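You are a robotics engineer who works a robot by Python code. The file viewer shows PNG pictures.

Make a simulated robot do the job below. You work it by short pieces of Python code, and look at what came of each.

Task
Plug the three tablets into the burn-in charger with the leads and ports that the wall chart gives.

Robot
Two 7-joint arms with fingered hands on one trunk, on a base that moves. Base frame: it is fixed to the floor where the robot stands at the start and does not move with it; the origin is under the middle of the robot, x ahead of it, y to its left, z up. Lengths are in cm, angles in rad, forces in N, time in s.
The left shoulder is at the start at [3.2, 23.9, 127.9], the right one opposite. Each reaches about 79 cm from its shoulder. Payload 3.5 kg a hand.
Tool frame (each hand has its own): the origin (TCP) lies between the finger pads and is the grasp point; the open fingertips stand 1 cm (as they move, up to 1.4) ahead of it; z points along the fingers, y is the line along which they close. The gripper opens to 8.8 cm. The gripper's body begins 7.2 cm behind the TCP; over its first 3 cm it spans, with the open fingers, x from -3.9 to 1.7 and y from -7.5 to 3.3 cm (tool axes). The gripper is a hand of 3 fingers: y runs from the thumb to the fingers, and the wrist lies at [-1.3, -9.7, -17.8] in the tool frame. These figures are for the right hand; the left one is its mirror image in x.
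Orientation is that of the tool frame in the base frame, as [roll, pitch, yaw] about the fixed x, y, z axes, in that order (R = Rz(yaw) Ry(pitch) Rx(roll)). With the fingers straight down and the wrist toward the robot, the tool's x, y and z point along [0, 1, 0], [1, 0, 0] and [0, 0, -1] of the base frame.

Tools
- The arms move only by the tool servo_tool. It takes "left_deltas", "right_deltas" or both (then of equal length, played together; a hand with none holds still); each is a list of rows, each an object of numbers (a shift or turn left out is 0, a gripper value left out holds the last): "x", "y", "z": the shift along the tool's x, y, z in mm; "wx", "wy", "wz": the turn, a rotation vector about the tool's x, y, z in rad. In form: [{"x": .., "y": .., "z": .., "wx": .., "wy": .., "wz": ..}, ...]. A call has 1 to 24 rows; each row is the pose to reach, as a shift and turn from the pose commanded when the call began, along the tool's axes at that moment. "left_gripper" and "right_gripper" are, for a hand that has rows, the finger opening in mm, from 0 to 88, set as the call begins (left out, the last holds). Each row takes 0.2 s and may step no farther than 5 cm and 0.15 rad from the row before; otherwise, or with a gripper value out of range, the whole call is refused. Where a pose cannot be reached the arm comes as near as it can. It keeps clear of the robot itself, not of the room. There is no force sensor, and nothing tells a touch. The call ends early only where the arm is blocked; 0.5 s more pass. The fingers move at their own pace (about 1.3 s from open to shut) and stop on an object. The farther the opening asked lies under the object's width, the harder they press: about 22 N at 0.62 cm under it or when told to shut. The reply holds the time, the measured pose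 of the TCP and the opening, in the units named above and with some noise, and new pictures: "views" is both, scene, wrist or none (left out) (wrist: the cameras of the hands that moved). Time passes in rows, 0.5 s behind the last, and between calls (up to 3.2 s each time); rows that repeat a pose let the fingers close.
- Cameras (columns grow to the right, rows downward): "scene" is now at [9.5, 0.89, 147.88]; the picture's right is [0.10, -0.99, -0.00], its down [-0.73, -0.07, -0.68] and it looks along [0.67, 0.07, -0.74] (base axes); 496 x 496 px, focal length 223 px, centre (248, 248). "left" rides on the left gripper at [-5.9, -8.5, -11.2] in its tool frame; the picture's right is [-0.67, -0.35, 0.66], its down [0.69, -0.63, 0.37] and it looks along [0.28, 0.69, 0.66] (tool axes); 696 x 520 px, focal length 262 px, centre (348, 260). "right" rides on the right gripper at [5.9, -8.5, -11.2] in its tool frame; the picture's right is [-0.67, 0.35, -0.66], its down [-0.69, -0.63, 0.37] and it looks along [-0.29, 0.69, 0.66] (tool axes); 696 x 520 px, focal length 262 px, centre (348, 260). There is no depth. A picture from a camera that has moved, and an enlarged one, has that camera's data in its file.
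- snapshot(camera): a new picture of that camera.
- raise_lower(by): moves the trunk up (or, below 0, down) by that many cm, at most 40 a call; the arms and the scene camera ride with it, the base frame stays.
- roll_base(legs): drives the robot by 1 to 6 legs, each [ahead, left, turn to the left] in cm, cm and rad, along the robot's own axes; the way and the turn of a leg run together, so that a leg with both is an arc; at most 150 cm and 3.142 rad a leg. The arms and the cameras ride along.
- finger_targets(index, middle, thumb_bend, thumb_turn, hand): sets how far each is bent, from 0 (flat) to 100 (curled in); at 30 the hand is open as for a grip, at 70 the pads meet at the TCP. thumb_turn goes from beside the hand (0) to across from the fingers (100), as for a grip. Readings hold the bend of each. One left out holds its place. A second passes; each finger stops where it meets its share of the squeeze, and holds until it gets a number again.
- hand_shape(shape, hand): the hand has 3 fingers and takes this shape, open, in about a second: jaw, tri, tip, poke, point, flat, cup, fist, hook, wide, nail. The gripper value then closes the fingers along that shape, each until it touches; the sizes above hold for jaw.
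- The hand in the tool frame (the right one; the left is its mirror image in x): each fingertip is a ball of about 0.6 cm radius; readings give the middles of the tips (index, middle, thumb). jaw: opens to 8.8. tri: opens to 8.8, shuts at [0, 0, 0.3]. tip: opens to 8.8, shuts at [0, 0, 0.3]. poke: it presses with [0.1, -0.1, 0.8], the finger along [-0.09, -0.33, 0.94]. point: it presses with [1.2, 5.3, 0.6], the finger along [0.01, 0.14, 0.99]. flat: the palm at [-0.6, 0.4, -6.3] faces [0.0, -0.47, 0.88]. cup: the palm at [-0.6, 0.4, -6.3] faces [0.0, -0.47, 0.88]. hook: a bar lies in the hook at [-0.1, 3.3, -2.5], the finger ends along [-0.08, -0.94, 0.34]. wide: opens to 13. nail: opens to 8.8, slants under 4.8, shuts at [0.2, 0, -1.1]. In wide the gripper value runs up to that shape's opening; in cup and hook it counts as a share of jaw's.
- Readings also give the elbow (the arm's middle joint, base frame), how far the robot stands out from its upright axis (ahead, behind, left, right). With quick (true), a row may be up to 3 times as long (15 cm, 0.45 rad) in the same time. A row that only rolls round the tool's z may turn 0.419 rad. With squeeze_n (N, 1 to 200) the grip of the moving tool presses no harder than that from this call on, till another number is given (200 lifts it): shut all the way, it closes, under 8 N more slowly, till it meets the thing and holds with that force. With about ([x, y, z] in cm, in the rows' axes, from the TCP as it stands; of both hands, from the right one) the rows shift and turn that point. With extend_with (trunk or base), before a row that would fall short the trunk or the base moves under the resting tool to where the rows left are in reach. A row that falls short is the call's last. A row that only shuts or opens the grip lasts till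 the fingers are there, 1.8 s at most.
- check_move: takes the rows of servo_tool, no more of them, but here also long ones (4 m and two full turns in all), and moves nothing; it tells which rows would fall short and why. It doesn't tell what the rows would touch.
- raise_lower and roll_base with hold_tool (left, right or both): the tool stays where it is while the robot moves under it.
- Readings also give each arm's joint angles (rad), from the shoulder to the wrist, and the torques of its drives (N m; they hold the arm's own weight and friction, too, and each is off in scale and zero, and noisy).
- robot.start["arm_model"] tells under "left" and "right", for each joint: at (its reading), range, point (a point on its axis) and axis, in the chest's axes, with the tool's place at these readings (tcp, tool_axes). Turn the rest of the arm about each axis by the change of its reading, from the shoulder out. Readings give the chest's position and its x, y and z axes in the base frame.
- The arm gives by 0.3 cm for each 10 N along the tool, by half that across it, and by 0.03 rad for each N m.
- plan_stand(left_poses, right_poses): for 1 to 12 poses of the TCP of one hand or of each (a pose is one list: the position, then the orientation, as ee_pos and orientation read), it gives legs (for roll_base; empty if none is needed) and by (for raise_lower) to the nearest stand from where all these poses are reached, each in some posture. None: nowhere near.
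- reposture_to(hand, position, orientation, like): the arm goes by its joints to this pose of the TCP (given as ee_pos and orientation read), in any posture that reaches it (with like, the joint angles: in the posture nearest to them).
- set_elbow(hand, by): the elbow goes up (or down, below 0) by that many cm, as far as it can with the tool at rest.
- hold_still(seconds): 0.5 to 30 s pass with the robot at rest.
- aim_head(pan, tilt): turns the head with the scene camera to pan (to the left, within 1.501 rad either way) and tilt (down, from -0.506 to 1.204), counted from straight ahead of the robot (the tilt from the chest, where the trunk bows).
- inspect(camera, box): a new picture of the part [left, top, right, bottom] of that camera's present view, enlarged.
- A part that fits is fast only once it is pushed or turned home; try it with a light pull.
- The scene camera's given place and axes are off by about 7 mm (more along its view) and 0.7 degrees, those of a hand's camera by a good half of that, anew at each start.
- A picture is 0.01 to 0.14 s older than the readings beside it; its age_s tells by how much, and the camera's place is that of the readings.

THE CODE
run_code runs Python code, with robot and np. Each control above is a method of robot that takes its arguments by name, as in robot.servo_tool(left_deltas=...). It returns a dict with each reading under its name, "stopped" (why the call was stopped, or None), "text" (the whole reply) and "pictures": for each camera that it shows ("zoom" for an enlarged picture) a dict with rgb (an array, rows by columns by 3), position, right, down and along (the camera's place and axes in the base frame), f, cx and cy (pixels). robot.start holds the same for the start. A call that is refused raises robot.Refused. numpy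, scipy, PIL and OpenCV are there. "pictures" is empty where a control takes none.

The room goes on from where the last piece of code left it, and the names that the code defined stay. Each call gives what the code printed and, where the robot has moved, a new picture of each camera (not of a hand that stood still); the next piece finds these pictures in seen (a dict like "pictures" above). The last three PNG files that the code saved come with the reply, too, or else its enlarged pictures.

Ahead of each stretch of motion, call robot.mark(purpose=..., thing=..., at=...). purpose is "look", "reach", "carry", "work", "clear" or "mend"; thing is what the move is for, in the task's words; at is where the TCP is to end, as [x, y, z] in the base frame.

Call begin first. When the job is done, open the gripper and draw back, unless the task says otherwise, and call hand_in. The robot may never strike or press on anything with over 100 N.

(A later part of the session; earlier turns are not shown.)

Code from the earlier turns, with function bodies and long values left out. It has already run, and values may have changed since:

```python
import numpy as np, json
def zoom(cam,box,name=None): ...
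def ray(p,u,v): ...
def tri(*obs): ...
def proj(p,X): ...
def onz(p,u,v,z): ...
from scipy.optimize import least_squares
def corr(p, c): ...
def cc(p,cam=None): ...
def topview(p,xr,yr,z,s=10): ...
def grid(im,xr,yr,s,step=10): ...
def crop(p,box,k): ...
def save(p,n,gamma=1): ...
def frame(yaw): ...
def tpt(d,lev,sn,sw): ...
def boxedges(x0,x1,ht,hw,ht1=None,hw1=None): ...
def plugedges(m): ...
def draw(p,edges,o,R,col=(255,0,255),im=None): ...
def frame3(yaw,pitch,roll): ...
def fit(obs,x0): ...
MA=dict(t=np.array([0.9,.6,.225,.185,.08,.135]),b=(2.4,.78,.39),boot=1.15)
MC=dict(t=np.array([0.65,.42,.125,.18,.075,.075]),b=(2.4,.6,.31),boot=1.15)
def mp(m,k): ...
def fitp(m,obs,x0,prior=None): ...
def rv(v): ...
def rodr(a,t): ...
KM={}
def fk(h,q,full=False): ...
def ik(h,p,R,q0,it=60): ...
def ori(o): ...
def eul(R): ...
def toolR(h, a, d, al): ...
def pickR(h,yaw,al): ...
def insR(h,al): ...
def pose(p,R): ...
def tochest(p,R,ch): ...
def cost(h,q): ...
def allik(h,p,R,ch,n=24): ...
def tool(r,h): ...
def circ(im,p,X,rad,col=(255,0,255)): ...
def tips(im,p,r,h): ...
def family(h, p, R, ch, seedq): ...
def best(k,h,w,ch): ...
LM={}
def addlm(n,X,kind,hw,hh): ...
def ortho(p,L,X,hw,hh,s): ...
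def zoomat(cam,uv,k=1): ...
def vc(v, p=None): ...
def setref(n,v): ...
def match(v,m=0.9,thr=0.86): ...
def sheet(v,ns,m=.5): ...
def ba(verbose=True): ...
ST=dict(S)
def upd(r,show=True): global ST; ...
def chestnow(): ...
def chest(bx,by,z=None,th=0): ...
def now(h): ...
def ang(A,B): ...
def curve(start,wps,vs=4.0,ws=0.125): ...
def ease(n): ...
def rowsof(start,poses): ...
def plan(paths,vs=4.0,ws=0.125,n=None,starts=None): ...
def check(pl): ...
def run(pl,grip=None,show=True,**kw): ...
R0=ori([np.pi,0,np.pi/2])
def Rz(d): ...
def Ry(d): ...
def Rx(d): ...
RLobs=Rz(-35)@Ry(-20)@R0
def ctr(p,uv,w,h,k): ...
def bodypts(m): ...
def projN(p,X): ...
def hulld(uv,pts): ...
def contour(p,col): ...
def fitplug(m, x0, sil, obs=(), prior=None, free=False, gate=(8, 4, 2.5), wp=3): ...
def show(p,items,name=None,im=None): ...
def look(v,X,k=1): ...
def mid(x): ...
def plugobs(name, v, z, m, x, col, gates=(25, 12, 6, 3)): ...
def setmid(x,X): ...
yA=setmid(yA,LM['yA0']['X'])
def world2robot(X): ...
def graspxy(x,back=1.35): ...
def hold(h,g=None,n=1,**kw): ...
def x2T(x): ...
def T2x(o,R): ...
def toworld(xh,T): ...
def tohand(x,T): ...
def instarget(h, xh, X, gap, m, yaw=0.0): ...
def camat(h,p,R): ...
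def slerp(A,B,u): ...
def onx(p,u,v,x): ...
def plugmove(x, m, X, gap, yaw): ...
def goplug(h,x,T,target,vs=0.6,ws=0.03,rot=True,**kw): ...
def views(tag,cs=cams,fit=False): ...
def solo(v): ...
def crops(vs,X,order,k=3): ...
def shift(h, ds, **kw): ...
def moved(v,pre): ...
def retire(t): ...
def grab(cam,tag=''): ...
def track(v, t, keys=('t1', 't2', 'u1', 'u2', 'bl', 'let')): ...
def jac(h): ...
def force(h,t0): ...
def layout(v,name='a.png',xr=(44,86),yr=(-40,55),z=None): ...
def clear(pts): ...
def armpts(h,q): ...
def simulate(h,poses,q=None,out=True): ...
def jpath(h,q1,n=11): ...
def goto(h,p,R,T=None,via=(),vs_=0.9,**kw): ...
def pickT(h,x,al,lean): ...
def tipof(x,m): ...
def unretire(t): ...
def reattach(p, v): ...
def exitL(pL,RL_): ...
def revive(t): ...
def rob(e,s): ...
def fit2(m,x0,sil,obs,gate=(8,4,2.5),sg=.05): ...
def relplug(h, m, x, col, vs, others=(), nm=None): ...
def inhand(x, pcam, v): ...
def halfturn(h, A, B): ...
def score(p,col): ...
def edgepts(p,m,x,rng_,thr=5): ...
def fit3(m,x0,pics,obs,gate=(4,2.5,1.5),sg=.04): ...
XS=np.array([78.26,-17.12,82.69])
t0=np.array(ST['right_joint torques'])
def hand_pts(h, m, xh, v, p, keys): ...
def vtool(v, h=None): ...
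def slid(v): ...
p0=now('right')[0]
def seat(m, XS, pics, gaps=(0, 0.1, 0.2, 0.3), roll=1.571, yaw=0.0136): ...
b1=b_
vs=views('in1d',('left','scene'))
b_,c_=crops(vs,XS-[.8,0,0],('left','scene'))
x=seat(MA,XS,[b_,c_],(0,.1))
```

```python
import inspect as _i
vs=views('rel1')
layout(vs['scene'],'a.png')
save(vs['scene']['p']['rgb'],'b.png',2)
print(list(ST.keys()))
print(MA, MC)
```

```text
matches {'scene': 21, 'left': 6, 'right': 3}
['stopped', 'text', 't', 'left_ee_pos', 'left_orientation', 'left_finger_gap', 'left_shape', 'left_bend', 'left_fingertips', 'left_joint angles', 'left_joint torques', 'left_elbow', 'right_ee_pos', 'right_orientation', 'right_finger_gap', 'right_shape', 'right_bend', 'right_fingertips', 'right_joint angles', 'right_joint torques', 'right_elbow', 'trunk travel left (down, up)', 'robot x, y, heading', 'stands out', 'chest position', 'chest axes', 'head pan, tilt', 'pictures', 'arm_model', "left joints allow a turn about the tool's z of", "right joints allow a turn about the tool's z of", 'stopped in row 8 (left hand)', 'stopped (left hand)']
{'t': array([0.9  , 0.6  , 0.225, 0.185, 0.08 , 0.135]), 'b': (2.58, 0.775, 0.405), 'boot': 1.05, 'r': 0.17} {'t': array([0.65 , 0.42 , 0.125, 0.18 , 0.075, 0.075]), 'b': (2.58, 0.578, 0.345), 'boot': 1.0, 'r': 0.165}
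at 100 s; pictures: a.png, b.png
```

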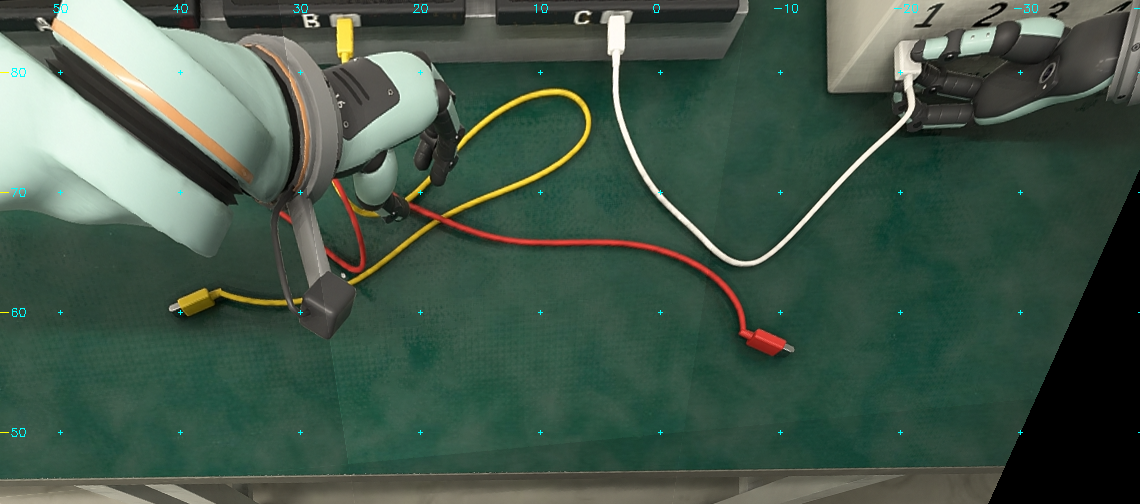

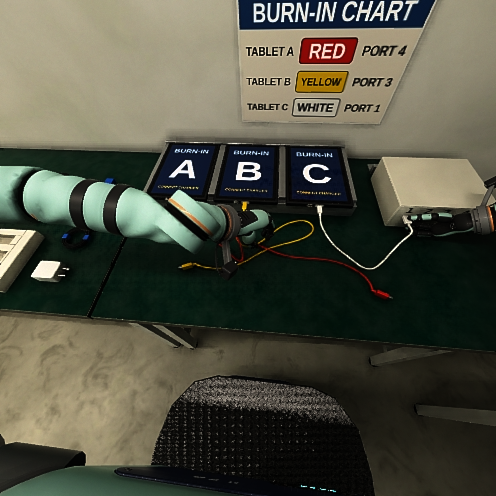

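```python
v=vs['scene'];z=look(v,mid(yA));p=vc(v,z)
save(ctr(dict(p,rgb=show(p,[(MA,yA)])),proj(p,mid(yA)),200,160,4),'a.png')
alA=np.radians(12)
Rp=pickR('right',yA[3],alA);a=np.array([np.cos(yA[3]),np.sin(yA[3]),0])
pp=mid(yA)-.12*a;pp[2]=79.3;print(mid(yA),pp,eul(Rp))
ch=chestnow()
for dz in (0,2.5):
  for c,q,pts in family('right',pp+[0,0,dz],Rp,ch,[1.6,0.1,-1.3,1.35,1.15,-1.45,2.0]): print(round(c,2),q.round(2),pts[3].round(0),round(clear(pts),1))
print(KM['right']['rng'].T)
print(now('right'),now('left'),eul(RLobs),RLobs)
```

```text
[60.562 38.329 78.608] [60.609 38.219 79.3  ] [ 3.142 -0.209  1.976]
0.53 [ 1.69  0.13 -1.62  1.49  1.07 -1.17  2.05] [ 55.   3. 106.] 18.4
0.52 [ 1.52  0.12 -1.44  1.49  1.01 -1.32  1.93] [ 55.   2. 101.] 18.4
0.48 [ 1.34  0.08 -1.27  1.49  0.94 -1.46  1.8 ] [53.  1. 97.] 17.7
0.41 [ 1.18  0.01 -1.1   1.48  0.84 -1.57  1.66] [50.  2. 93.] 14.6
0.32 [ 1.03 -0.08 -0.95  1.48  0.73 -1.64  1.51] [47.  3. 90.] 11.5
0.18 [ 0.86 -0.23 -0.77  1.47  0.55 -1.68  1.3 ] [42.  5. 87.] 9.8
0.55 [ 1.74  0.15 -1.59  1.53  1.13 -1.2   2.05] [ 56.   3. 108.] 20.9
0.54 [ 1.56  0.14 -1.41  1.53  1.08 -1.37  1.94] [ 55.   1. 103.] 20.9
0.49 [ 1.38  0.09 -1.24  1.53  1.   -1.52  1.82] [53.  1. 98.] 19.4
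0.42 [ 1.22  0.02 -1.07  1.52  0.91 -1.63  1.69] [51.  2. 94.] 15.7
0.33 [ 1.08 -0.07 -0.94  1.52  0.8  -1.71  1.56] [48.  3. 91.] 12.6
0.19 [ 0.92 -0.21 -0.77  1.51  0.64 -1.76  1.37] [43.  5. 88.] 10.4
[[-1.152 -0.401 -2.566  0.035 -2.862 -2.862 -3.002]
 [ 2.967  2.566  2.566  2.513  2.862  2.862  3.002]]
(array([ 76.85, -17.84,  82.74]), array([[ 0.98 ,  0.043,  0.193],
       [-0.191, -0.055,  0.98 ],
       [ 0.053, -0.998, -0.046]])) (array([63.03, 20.06, 89.12]), array([[ 0.706,  0.692,  0.149],
       [ 0.708, -0.691, -0.143],
       [ 0.004,  0.206, -0.979]])) [ 2.793 -0.     0.96 ] [[ 0.574  0.77   0.28 ]
 [ 0.819 -0.539 -0.196]
 [ 0.     0.342 -0.94 ]]
at 100 s; pictures: a.png
```

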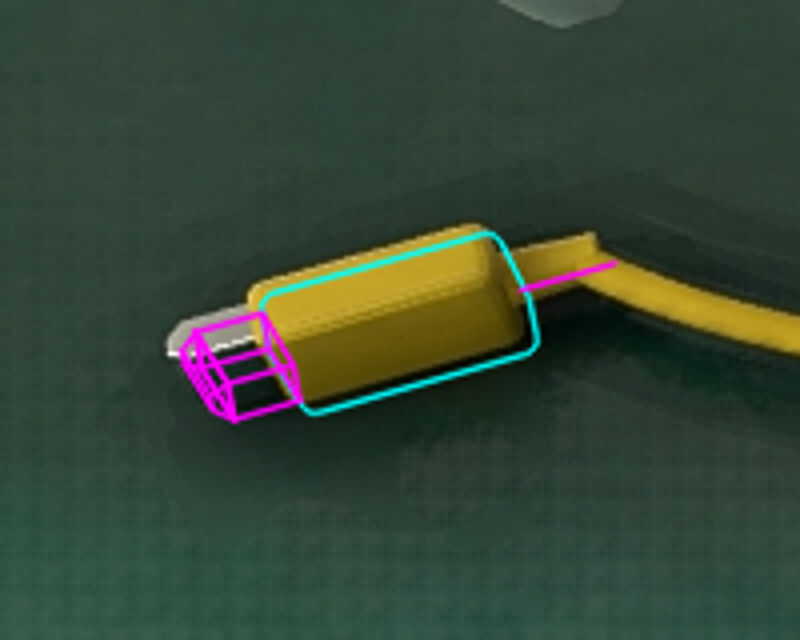

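```python
x=yA.copy();x[2]=78.83
def fitflat(m,x0,pics,cols,z=None):
    x=x0.copy()
    C=[contour(p,c) for p,c in zip(pics,cols)]
    def X(y): r=x0.copy();r[0],r[1],r[3]=y;return r
    y=x0[[0,1,3]]
    d=lambda y,p,c:hulld(projN(p,X(y)[:3]+bodypts(m)@frame3(*X(y)[3:]).T),c)*1570/p['f']
    for g in (10,5,3):
        Cs=[c[np.abs(d(y,p,c))<g] for p,c in zip(pics,C)]
        y=least_squares(lambda y:np.concatenate([rob(d(y,p,c),g*.4) for p,c in zip(pics,Cs)]),y,x_scale=.03).x
    print([len(c) for c in Cs],[d(y,p,c).std().round(2) for p,c in zip(pics,Cs)]);return X(y)
yA=fitflat(MA,x,[p],['y']);print(yA,mid(yA))
save(ctr(dict(p,rgb=show(p,[(MA,yA)])),proj(p,mid(yA)),200,160,4),'a.png')
Rp=pickR('right',yA[3],alA);a=np.array([np.cos(yA[3]),np.sin(yA[3]),0])
pp=mid(yA)-.12*a;pp[2]=79.35
p0,Rr=now('right');print('angle',ang(Rr,Rp))
jpath('right',[1.56,0.14,-1.41,1.53,1.08,-1.37,1.94])
wR=[(p0+[-.6,-3,.1],Rr),(p0+[-4,-6,5],slerp(Rr,Rp,.08)),([65,-6,93],slerp(Rr,Rp,.42)),([60.8,28,90],slerp(Rr,Rp,.92)),(pp+[0,0,2.6],Rp)]
pL,RL=now('left');RLo=Rz(np.radians(-52))@Ry(np.radians(-12))@R0
print(RLo, RL)
wL=[([61,40,94],slerp(RL,RLo,.6)),([60,57,94],RLo)]
pl=plan({'right':wR,'left':wL});print(len(pl[1]['right']))
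_=simulate('right',pl[1]['right']);_=simulate('left',pl[1]['left'])
print([round(float(np.linalg.norm(a_[0]-b_[0])),1) for a_,b_ in zip(pl[1]['right'],pl[1]['left'])])
```

```text
[160] [np.float64(0.42)]
[60.051 39.64  78.83   1.979  0.001 -0.003] [60.568 38.447 78.832]
angle 2.2832221827769277
  [ 76.7 -17.9  82.9] [ 0.19  0.98 -0.04] [ 44. -28.  98.] clear 15.3
  [ 77.  -11.2  80.6] [ 0.03  0.99 -0.15] [ 46. -26.  98.] clear 14.7
  [76.8 -4.7 79. ] [-0.12  0.96 -0.26] [ 48. -23.  97.] clear 14.7
  [76.3  1.5 78. ] [-0.26  0.89 -0.38] [ 50. -20.  97.] clear 15.3
  [75.4  7.4 77.5] [-0.36  0.79 -0.5 ] [ 52. -17.  97.] clear 16.2
  [74.3 13.1 77.5] [-0.42  0.67 -0.61] [ 53. -14.  98.] clear 17.4
  [72.7 18.6 78. ] [-0.43  0.54 -0.72] [ 54. -11.  99.] clear 18.6
  [70.7 24.  78.8] [-0.4   0.41 -0.82] [ 55.  -8. 100.] clear 19.6
  [68.1 29.1 79.8] [-0.32  0.31 -0.9 ] [ 55.  -5. 101.] clear 20.5
  [64.8 33.9 80.9] [-0.21  0.23 -0.95] [ 55.  -2. 102.] clear 21.0
  [60.7 38.2 81.9] [-0.08  0.19 -0.98] [ 55.   1. 103.] clear 21.0
[[ 0.016  1.     0.004]
 [ 1.    -0.016 -0.   ]
 [ 0.     0.004 -1.   ]] [[ 0.706  0.692  0.149]
 [ 0.708 -0.691 -0.143]
 [ 0.004  0.206 -0.979]]
21
  [ 0.9   1.   -0.52  0.73  2.6  -1.77  1.93] [ 45. -28.  99.] clear 15.2 err 0.000
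  [ 0.82  1.17 -0.45  0.9   2.67 -1.85  1.87] [ 41. -31. 102.] clear 20.9 err 0.000
  [ 0.66  1.3  -0.35  1.29  2.58 -1.7   1.78] [ 37. -34. 103.] clear 24.5 err 0.000
  [ 0.59  1.34 -0.29  1.68  2.39 -1.51  1.77] [ 36. -34. 104.] clear 26.1 err 0.000
  [ 0.68  1.29 -0.35  1.93  2.15 -1.44  1.84] [ 38. -33. 103.] clear 25.9 err 0.000
  [ 0.86  1.15 -0.5   2.1   1.89 -1.48  1.95] [ 42. -31. 101.] clear 23.9 err 0.000
  [ 1.06  0.94 -0.7   2.16  1.66 -1.6   2.07] [ 48. -25. 100.] clear 22.1 err 0.000
  [ 1.23  0.68 -0.89  2.1   1.48 -1.72  2.1 ] [ 53. -17. 100.] clear 21.7 err 0.000
  [ 1.35  0.42 -1.03  1.94  1.32 -1.76  2.  ] [ 55.  -9. 100.] clear 21.9 err 0.000
  [ 1.36  0.19 -1.14  1.69  1.1  -1.65  1.87] [54. -2. 98.] clear 20.1 err 0.000
  [ 1.36  0.08 -1.21  1.52  0.99 -1.54  1.79] [53.  1. 97.] clear 18.9 err 0.000
  [ 1.36  0.08 -1.21  1.52  0.99 -1.54  1.79] [53.  1. 97.] clear 18.9 err 0.000
  [ 1.53  1.05 -1.42  2.27  0.93 -1.02  1.43] [ 51.  59. 111.] clear 26.9 err 0.000
  [ 1.55  1.17 -1.41  2.34  0.99 -1.05  1.47] [ 49.  61. 113.] clear 28.4 err 0.000
  [ 1.56  1.3  -1.41  2.4   1.06 -1.06  1.49] [ 46.  64. 114.] clear 29.9 err 0.000
  [ 1.57  1.43 -1.41  2.45  1.12 -1.05  1.48] [ 43.  66. 116.] clear 31.2 err 0.000
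  [ 1.58  1.56 -1.41  2.47  1.19 -1.03  1.45] [ 40.  67. 117.] clear 32.2 err 0.000
  [ 1.57  1.68 -1.42  2.48  1.24 -1.01  1.41] [ 37.  69. 118.] clear 32.8 err 0.000
  [ 1.56  1.8  -1.43  2.47  1.28 -0.96  1.33] [ 33.  69. 119.] clear 33.0 err 0.000
  [ 1.54  1.9  -1.45  2.44  1.33 -0.91  1.24] [ 30.  70. 119.] clear 33.2 err 0.000
  [ 1.53  1.98 -1.47  2.39  1.39 -0.87  1.14] [ 28.  70. 120.] clear 33.4 err 0.000
  [ 1.51  2.05 -1.49  2.33  1.46 -0.84  1.05] [ 26.  70. 120.] clear 33.6 err 0.000
  [ 1.5   2.07 -1.5   2.3   1.5  -0.83  1.  ] [ 25.  70. 121.] clear 33.7 err 0.000
  [ 1.5   2.07 -1.5   2.3   1.5  -0.83  1.  ] [ 25.  70. 121.] clear 33.7 err 0.000
[43.7, 47.0, 49.3, 49.8, 48.9, 46.9, 44.6, 42.3, 40.5, 38.6, 36.5, 34.2, 31.9, 29.5, 27.3, 25.2, 23.5, 22.0, 21.7, 22.0, 22.2]
at 100 s; pictures: a.png
```

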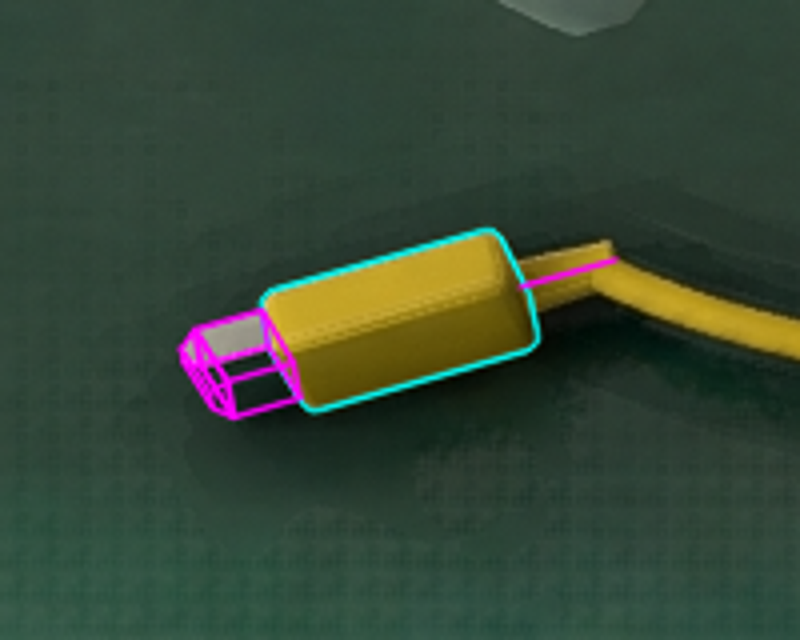

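```python
RLo=Rz(-52)@Ry(-12)@R0
wL=[([61,40,93],slerp(RL,RLo,.6)),([61,57,93],RLo)]
pl=plan({'right':wR,'left':wL},vs=3.6)
res=simulate('left',pl[1]['left'],out=False);print(min(r[2] for r in res),max(r[3] for r in res),res[-1][0].round(2),res[-1][1])
r=check(pl)
for p_,R_ in pl[1]['right'][:8]: print(p_.round(1),R_[:,2].round(2))
```

```text
26.728428812318555 0.00026927039483035206 [ 1.98  2.01 -2.13  1.9   2.84 -0.81 -1.09] [ 27.122  70.099 118.628]
23 rows: every row is in reach
left fingertips at the last pose, as now bent (base frame): [[61.5, 55.5, 92.9], [62.6, 56.3, 92.9], [60.0, 58.2, 92.3]]
right fingertips at the last pose, as now bent (base frame): [[60.9, 39.0, 81.7], [61.4, 37.4, 81.3], [59.7, 38.1, 81.6]]
[ 76.6 -19.7  82.8] [ 0.19  0.98 -0.05]
[ 75.3 -22.2  83.9] [ 0.16  0.99 -0.06]
[ 73.5 -23.7  86.9] [ 0.1   0.99 -0.09]
[ 71.7 -23.4  88.8] [ 0.03  0.99 -0.14]
[ 70.1 -21.4  90.1] [-0.04  0.98 -0.2 ]
[ 68.6 -18.2  91.2] [-0.11  0.96 -0.26]
[ 67.3 -14.8  92.1] [-0.16  0.94 -0.32]
[ 66.3 -11.2  92.6] [-0.2   0.9  -0.38]
at 100 s; pictures: scene
```

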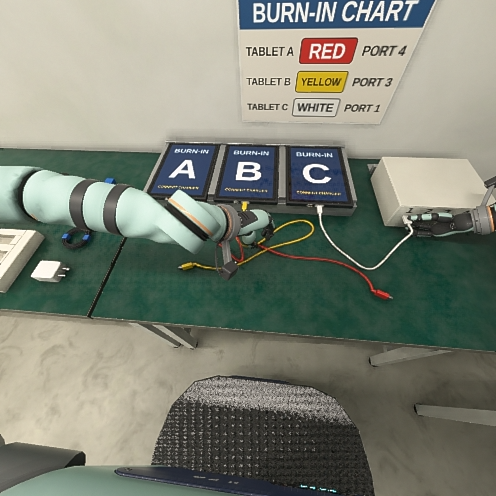

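```python
for nm,Rk,pk in [('obs',RLobs,[61,57,93]),('same',RL,[61,57,93]),('-35,-12',Rz(-35)@Ry(-12)@R0,[62,56,92]),('-30,-25',Rz(-30)@Ry(-25)@R0,[63,56,92])]:
    wL=[([62,40,93],slerp(RL,Rk,.6)),(pk,Rk)]
    pl=plan({'right':wR,'left':wL},vs=3.6)
    res=simulate('left',pl[1]['left'],out=False);print(nm,min(r[2] for r in res),max(r[3] for r in res),res[-1][0].round(2),res[-1][1])
    c=camat('left',np.array(pk,float),Rk);print('  plug',proj(c,mid(yA)));c=camat('left',np.array(pk,float)+[0,-19,0],Rk);print('  port',proj(c,LM['p3']['X']),c['position'])
```

```text
obs 26.68335541086897 0.0002684630991229478 [ 1.84  2.13 -2.06  2.08  2.84 -0.41 -1.17] [ 23.401  69.981 118.416]
  plug [560.77  210.774]
  port [507.955  34.385] [ 47.982  39.959 100.611]
same 26.730399511621286 0.00027594821513912866 [ 1.59  2.04 -1.75  1.99  2.79 -0.65 -1.02] [ 26.201  69.877 119.545]
  plug [504.239 200.282]
  port [431.236  50.179] [ 49.331  41.303 102.173]
-35,-12 26.749027429512736 0.0002863319423119274 [ 1.56  2.03 -1.75  2.08  2.49 -0.42 -0.73] [ 26.449  69.89  119.515]
  plug [544.452 195.538]
  port [486.84   -4.014] [ 49.944  38.285 101.177]
-30,-25 25.980711301338317 0.00028185266736902357 [ 1.45  2.05 -1.78  2.11  0.45  0.24  0.98] [ 25.83   69.858 119.599]
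  plug [619.92  216.364]
  port [564.405  13.3  ] [49.325 38.126 98.555]
at 100 s; pictures: none, as the robot has not moved
```

```python
out=[]
q0=np.array(ST['left_joint angles'])
for yaw in (-20,-45,-60,-75):
  for tilt in (10,0,-12,-25):
    for pk in ([62,54,90],[68,54,92]):
        Rk=Rz(yaw)@Ry(tilt)@R0
        pl=plan({'left':[(pk,Rk)]},vs=3.6)
        res=simulate('left',pl[1]['left'],out=False);q=res[-1][0]
        c=camat('left',np.array(pk,float),Rk);c2=camat('left',np.array(pk,float)+[0,-19,0],Rk)
        print(yaw,tilt,pk,q.round(2),'dq %.2f'%np.abs(q-q0).max(),proj(c,mid(yA)).round(),proj(c2,LM['p3']['X']).round())
```

```text
-20 10 [62, 54, 90] [ 1.58  1.84 -1.61  2.11  1.79 -0.89  0.54] dq 0.88 [536. 168.] [ 575. -291.]
-20 10 [68, 54, 92] [ 1.65  1.68 -1.6   1.88  1.93 -0.97  0.47] dq 1.01 [628. 198.] [ 652. -311.]
-20 0 [62, 54, 90] [ 1.49  1.93 -1.59  2.19  1.58 -0.62  0.53] dq 0.91 [558. 184.] [ 586. -199.]
-20 0 [68, 54, 92] [ 1.58  1.77 -1.58  1.98  1.76 -0.72  0.45] dq 0.98 [665. 213.] [ 659. -225.]
-20 -12 [62, 54, 90] [ 1.28  2.   -1.51  2.26  1.04 -0.27  0.82] dq 0.98 [588. 203.] [ 607. -122.]
-20 -12 [68, 54, 92] [ 1.47  1.86 -1.57  2.07  1.43 -0.38  0.53] dq 0.89 [722. 232.] [ 680. -153.]
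-20 -25 [62, 54, 90] [ 0.98  2.03 -1.39  2.28 -0.81 -0.3   2.6 ] dq 1.73 [628. 222.] [640. -62.]
-20 -25 [68, 54, 92] [ 0.95  1.9  -1.17  2.12 -0.09 -0.15  1.88] dq 1.01 [806. 251.] [716. -98.]
-45 10 [62, 54, 90] [ 1.63  1.81 -1.67  1.99  2.17 -0.9  -0.18] dq 1.60 [455. 164.] [354. -74.]
-45 10 [68, 54, 92] [ 1.67  1.65 -1.63  1.76  2.28 -1.02 -0.2 ] dq 1.62 [531. 161.] [393. -88.]
-45 0 [62, 54, 90] [ 1.57  1.88 -1.69  2.02  2.29 -0.68 -0.47] dq 1.89 [474. 182.] [388. -12.]
-45 0 [68, 54, 92] [ 1.59  1.72 -1.61  1.8   2.38 -0.81 -0.44] dq 1.86 [554. 178.] [423. -26.]
-45 -12 [62, 54, 90] [ 1.5   1.94 -1.74  2.03  2.74 -0.48 -1.06] dq 2.48 [499. 204.] [424.  44.]
-45 -12 [68, 54, 92] [ 1.45  1.79 -1.56  1.83  2.69 -0.6  -0.88] dq 2.30 [587. 199.] [457.  30.]
-45 -25 [62, 54, 90] [ 2.17  1.98 -2.54  1.97  0.02  0.52  1.06] dq 1.53 [528. 228.] [462.  91.]
-45 -25 [68, 54, 92] [ 2.19  1.75 -2.54  1.8   0.24  0.58  0.97] dq 1.60 [630. 221.] [493.  77.]
-60 10 [62, 54, 90] [ 1.64  1.77 -1.68  1.92  2.37 -1.   -0.52] dq 1.94 [416. 173.] [286.  10.]
-60 10 [68, 54, 92] [ 1.66  1.6  -1.62  1.67  2.47 -1.13 -0.52] dq 1.94 [479. 158.] [316.  -3.]
-60 0 [62, 54, 90] [ 1.57  1.83 -1.67  1.91  2.58 -0.86 -0.83] dq 2.25 [435. 193.] [326.  59.]
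-60 0 [68, 54, 92] [ 1.57  1.67 -1.58  1.67  2.63 -1.   -0.76] dq 2.19 [500. 177.] [352.  46.]
-60 -12 [62, 54, 90] [ 0.4   1.81 -0.51  1.85  2.84 -0.85 -1.1 ] dq 2.52 [458. 215.] [366. 105.]
-60 -12 [68, 54, 92] [ 1.14  1.7  -1.17  1.66  2.84 -0.95 -1.01] dq 2.43 [528. 200.] [390.  93.]
-60 -25 [62, 54, 90] [ 2.12  1.82 -2.54  1.79 -0.04  0.89  0.85] dq 1.90 [486. 240.] [405. 147.]
-60 -25 [68, 54, 92] [ 0.46  1.52 -0.36  1.59  2.84 -1.06 -1.04] dq 2.46 [563. 225.] [428. 136.]
-75 10 [62, 54, 90] [ 1.65  1.72 -1.68  1.85  2.52 -1.13 -0.79] dq 2.22 [383. 190.] [237.  82.]
-75 10 [68, 54, 92] [ 1.66  1.55 -1.62  1.58  2.61 -1.28 -0.78] dq 2.20 [435. 166.] [262.  67.]
-75 0 [62, 54, 90] [ 1.54  1.76 -1.64  1.8   2.75 -1.08 -1.05] dq 2.47 [402. 208.] [280. 119.]
-75 0 [68, 54, 92] [ 1.55  1.59 -1.55  1.55  2.8  -1.24 -0.97] dq 2.39 [456. 186.] [302. 106.]
-75 -12 [62, 54, 90] [ 0.53  1.65 -0.52  1.7   2.84 -1.23 -1.07] dq 2.49 [426. 231.] [322. 157.]
-75 -12 [68, 54, 92] [ 0.94  1.53 -0.81  1.47  2.84 -1.38 -0.97] dq 2.39 [482. 210.] [343. 145.]
-75 -25 [62, 54, 90] [ 2.03  1.66 -2.51  1.61 -0.14  1.24  0.64] dq 2.25 [452. 257.] [361. 193.]
-75 -25 [68, 54, 92] [ 0.61  1.31 -0.29  1.37  2.84 -1.57 -0.9 ] dq 2.33 [512. 236.] [381. 183.]
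at 100 s; pictures: none, as the robot has not moved
```

```python
Rk=Rz(-20)@R0
wL=[([62,56,91],Rk)]
robot.mark(purpose='clear',thing='white lead, plug in port 1',at=[float(a) for a in p0+[-.6,-3,.1]])
hold('right',18)
pl=plan({'right':wR,'left':wL},vs=3.6,starts={'right':(p0,Rr),'left':now('left')})
robot.mark(purpose='reach',thing='yellow lead, big plug',at=[float(a) for a in pp])
r=run(pl)
```

```text
t 101.0 stopped None
left [62.98, 19.93, 89.23] [2.931, -0.003, 0.786] gap 1.76 q [1.532, 1.023, -1.424, 2.258, 0.92, -1.018, 1.422] elb [51.27, 58.21, 110.5]
right [76.79, -17.91, 82.61] [-1.616, -0.051, -0.192] gap 1.64 q [0.869, 1.009, -0.518, 0.843, 2.566, -1.689, 1.965] elb [43.56, -28.08, 98.24]
t 106.7 stopped None
left [62.01, 55.98, 90.9] [-3.14, -0.002, 1.221] gap 1.76 q [1.436, 1.97, -1.513, 2.157, 1.723, -0.634, 0.393] elb [27.93, 70.07, 119.31]
right [60.46, 38.43, 81.98] [-3.139, -0.212, 1.975] gap 1.69 q [1.328, 0.079, -1.173, 1.55, 0.984, -1.58, 1.789] elb [52.41, 0.95, 96.33]
at 107 s; pictures: scene, right, left
```

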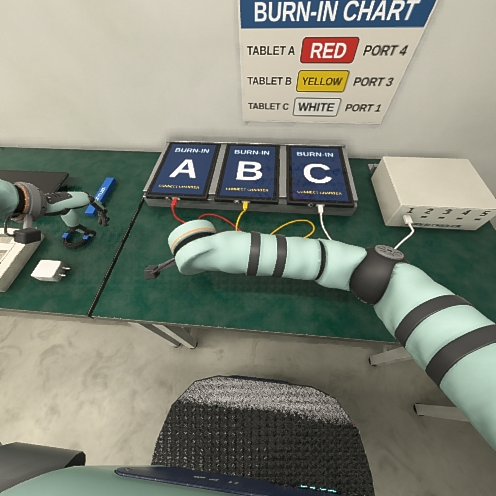

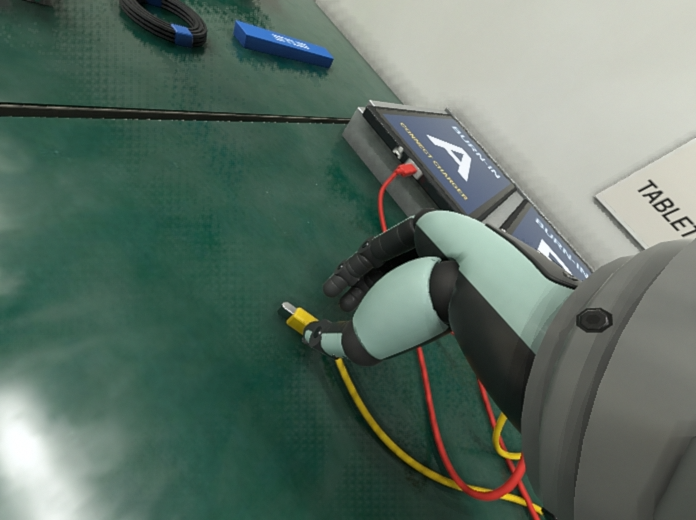

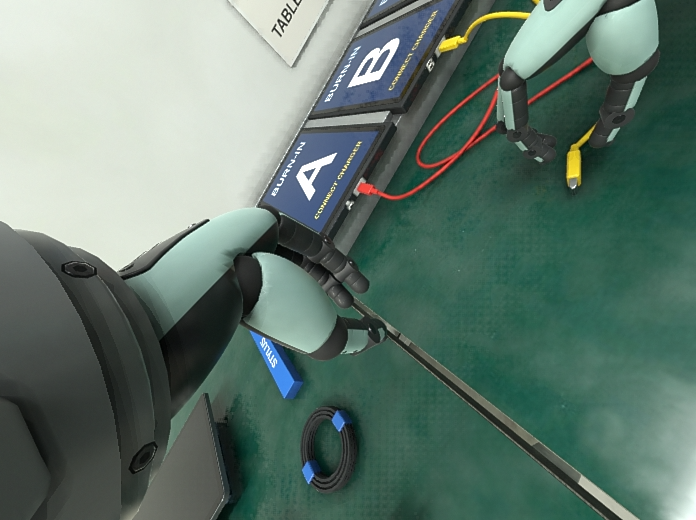

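```python
vs=views('yAh')
T=relplug('right',MA,yA,'y',vs,others=('left',),nm='yAh')
```

```text
matches {'scene': 28, 'left': 11, 'right': 6}
(array([-8.1, -2.6]), 279, np.float64(0.91))
plug front in hand [0.708 0.123 3.408] mid [-0.563  0.124  3.134]
at 107 s; pictures: a.png
```

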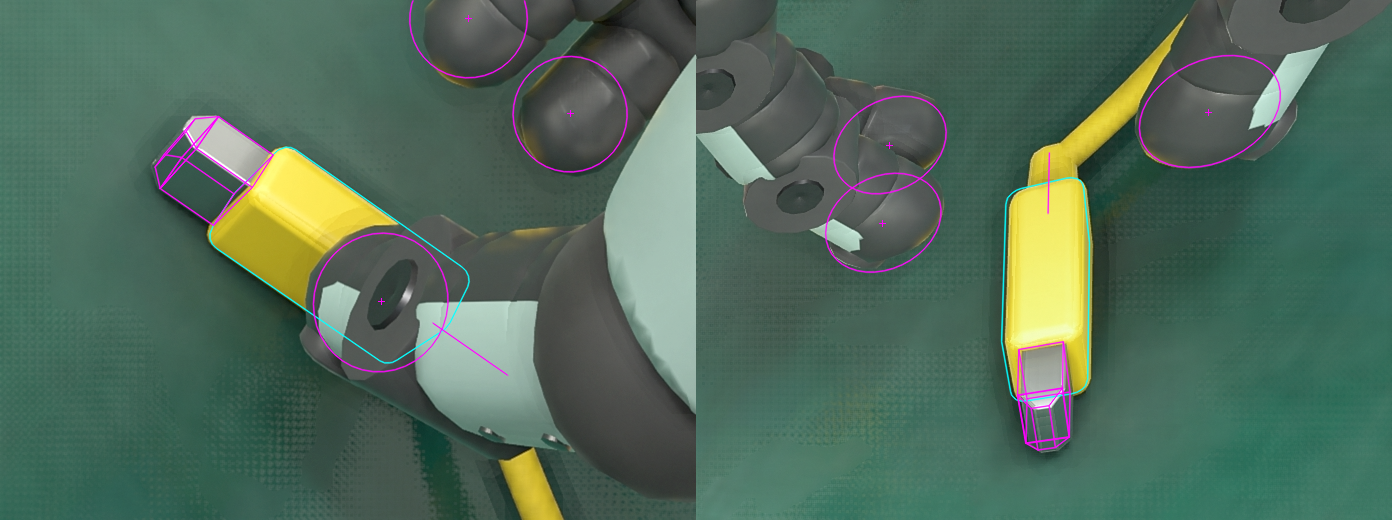

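```python
print(T[0],now('right')[0],pp, ang(T[1],Rp))
robot.mark(purpose='reach',thing='yellow lead, big plug',at=[float(a_) for a_ in pp])
r=goto('right',pp,Rp,T=T,via=[(pp+[0,0,1.2],Rp)])
vs=views('yAg',('left','right'))
T=relplug('right',MA,yA,'y',vs,others=('left',),nm='yAg');print(T[0])
```

```text
[60.502 38.304 82.014] [60.46 38.43 81.98] [60.616 38.337 79.35 ] 0.002986339502452745
t 108.0 stopped None
left [62.0, 56.02, 90.89] [3.141, -0.002, 1.221] gap 1.76 q [1.436, 1.97, -1.513, 2.157, 1.723, -0.634, 0.393] elb [27.93, 70.07, 119.31]
right [60.64, 38.35, 79.25] [-3.139, -0.212, 1.975] gap 1.69 q [1.29, 0.065, -1.21, 1.499, 0.915, -1.503, 1.759] elb [51.86, 1.15, 95.34]
matches {'left': 11, 'right': 2}
(array([-6.8, -5.9]), 380, np.float64(0.73))
plug front in hand [ 1.254 -0.065  0.71 ] mid [-0.017 -0.067  0.436]
[60.66  38.406 79.262]
at 108 s; pictures: scene, right, a.png
```

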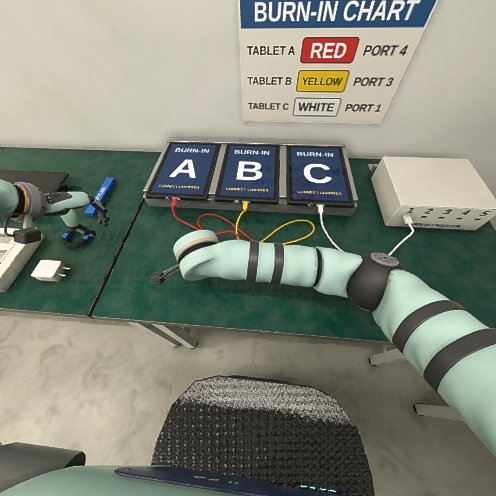

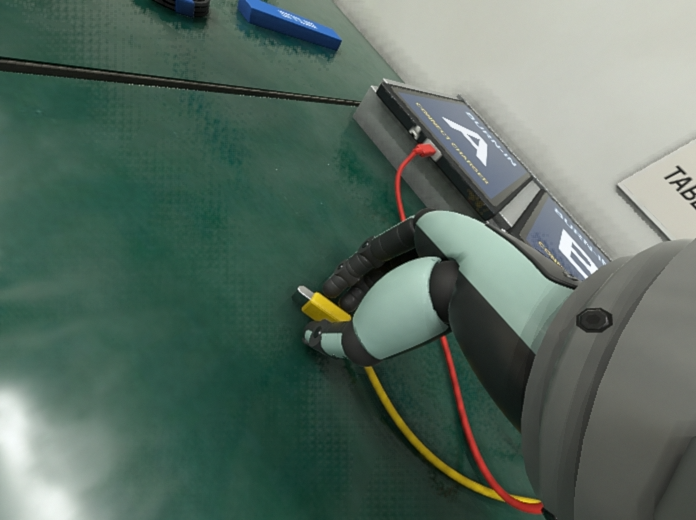

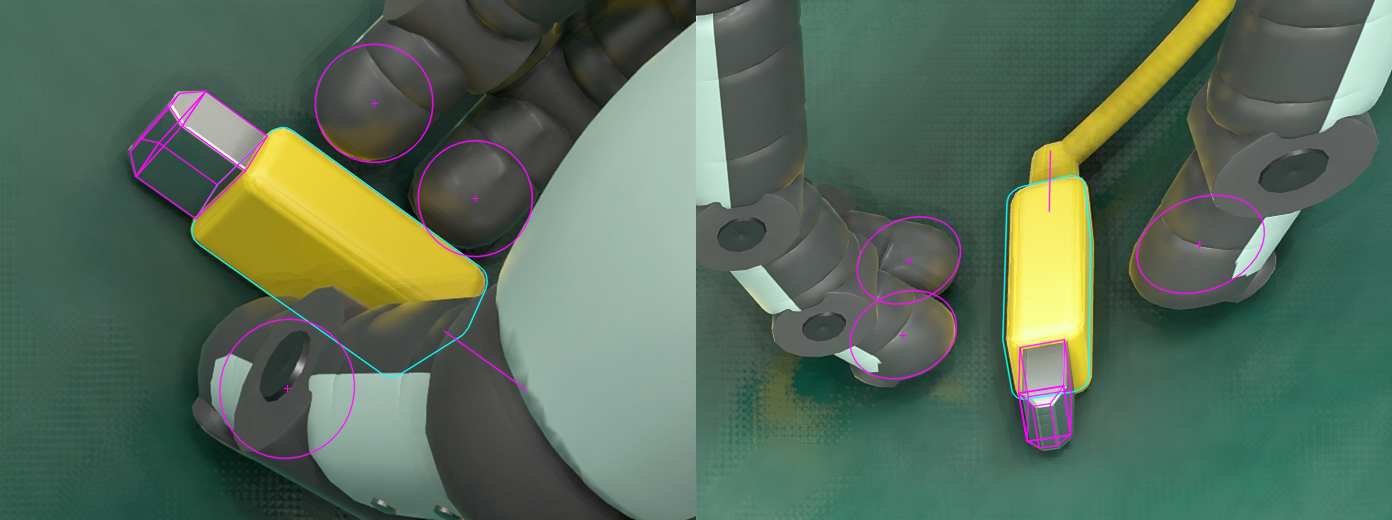

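```python
r=hold('right',0)
vs=views('yAc',('left','right'))
pr=vc(vs['right'],look(vs['right'],mid(yA)));pl_=vc(vs['left'],look(vs['left'],mid(yA)+[0,0,.5]))
x,cs=fit3(MA,yA.copy(),[pr,pl_],[],gate=(8,4,2.5,1.5))
xhR=inhand(x,cs[0],vs['right']);print(x,xhR)
save(np.hstack([show(c,[(MA,x)]) for c in cs]),'a.png',.8)
```

```text
t 109.4 stopped None
left [62.01, 56.01, 90.89] [3.141, -0.002, 1.221] gap 1.76 q [1.436, 1.97, -1.513, 2.157, 1.723, -0.634, 0.393] elb [27.93, 70.07, 119.31]
right [60.64, 38.33, 79.24] [-3.139, -0.212, 1.975] gap 0.27 q [1.29, 0.065, -1.21, 1.499, 0.915, -1.503, 1.759] elb [51.86, 1.15, 95.34]
matches {'left': 11, 'right': 2}
n [53, 123] rms [0.72, 0.73] pts [] shift [ 0.04 -0.01  0.03 -0.04  0.01 -0.03]
[60.067 39.697 78.802  1.98   0.01   0.043] [ 1.259 -0.08   0.756 -0.001 -0.222 -3.1  ]
at 110 s; pictures: scene, right, a.png
```

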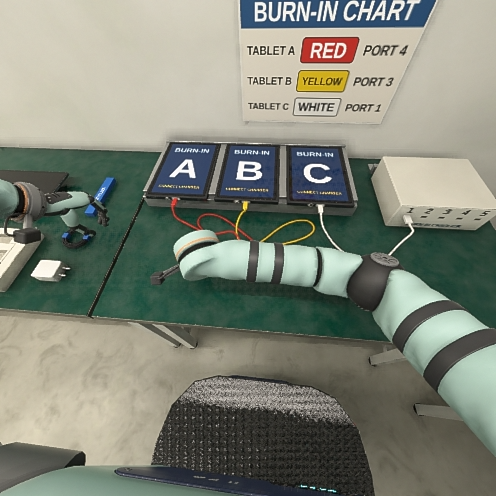

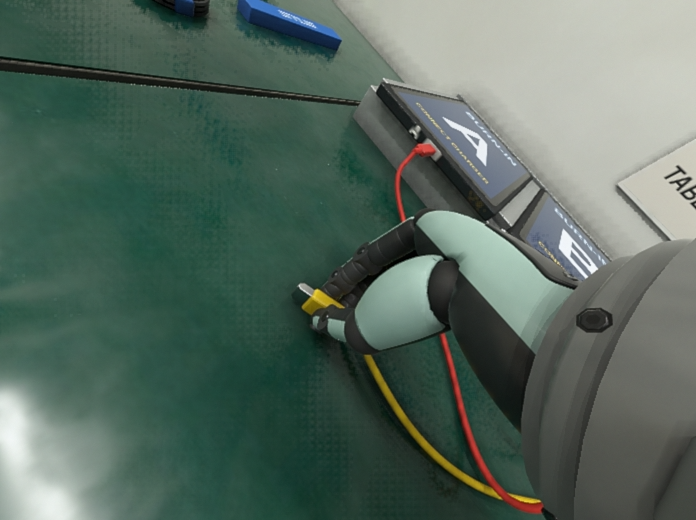

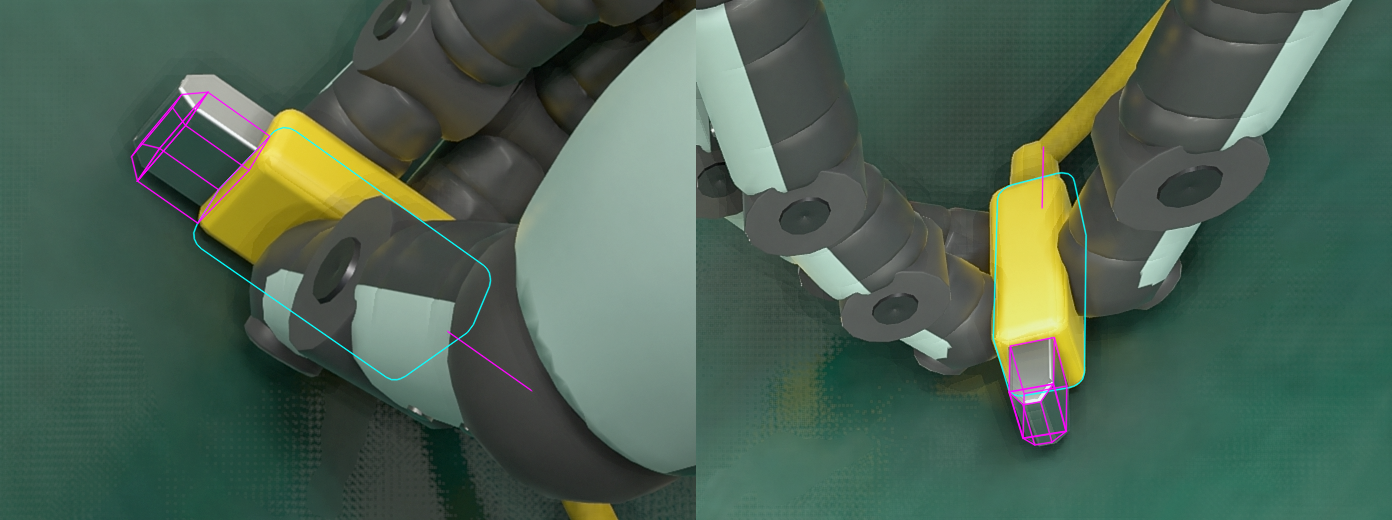

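```python
x0=yA.copy();x0[:3]+=[.14,.05,.05]
x,cs=fit2(MA,x0,[(pr,'y'),(pl_,'y')],[],gate=(14,8,4,2.5))
x,cs=fit3(MA,x,[pr,pl_],[])
xhR=inhand(x,cs[0],vs['right']);print(x,xhR)
save(np.hstack([show(c,[(MA,x)]) for c in cs]),'a.png',1)
```

```text
n [274, 310] rms [0.78, 0.74] pts [] shift [-0.01 -0.02  0.01  0.01  0.02 -0.01]
n [139, 155] rms [0.52, 0.62] pts [] shift [ 0.   -0.01  0.   -0.    0.01 -0.  ]
[60.061 39.778 78.964  2.013 -0.009  0.064] [ 1.364 -0.013  0.588 -0.035 -0.203 -3.073]
at 110 s; pictures: a.png
```

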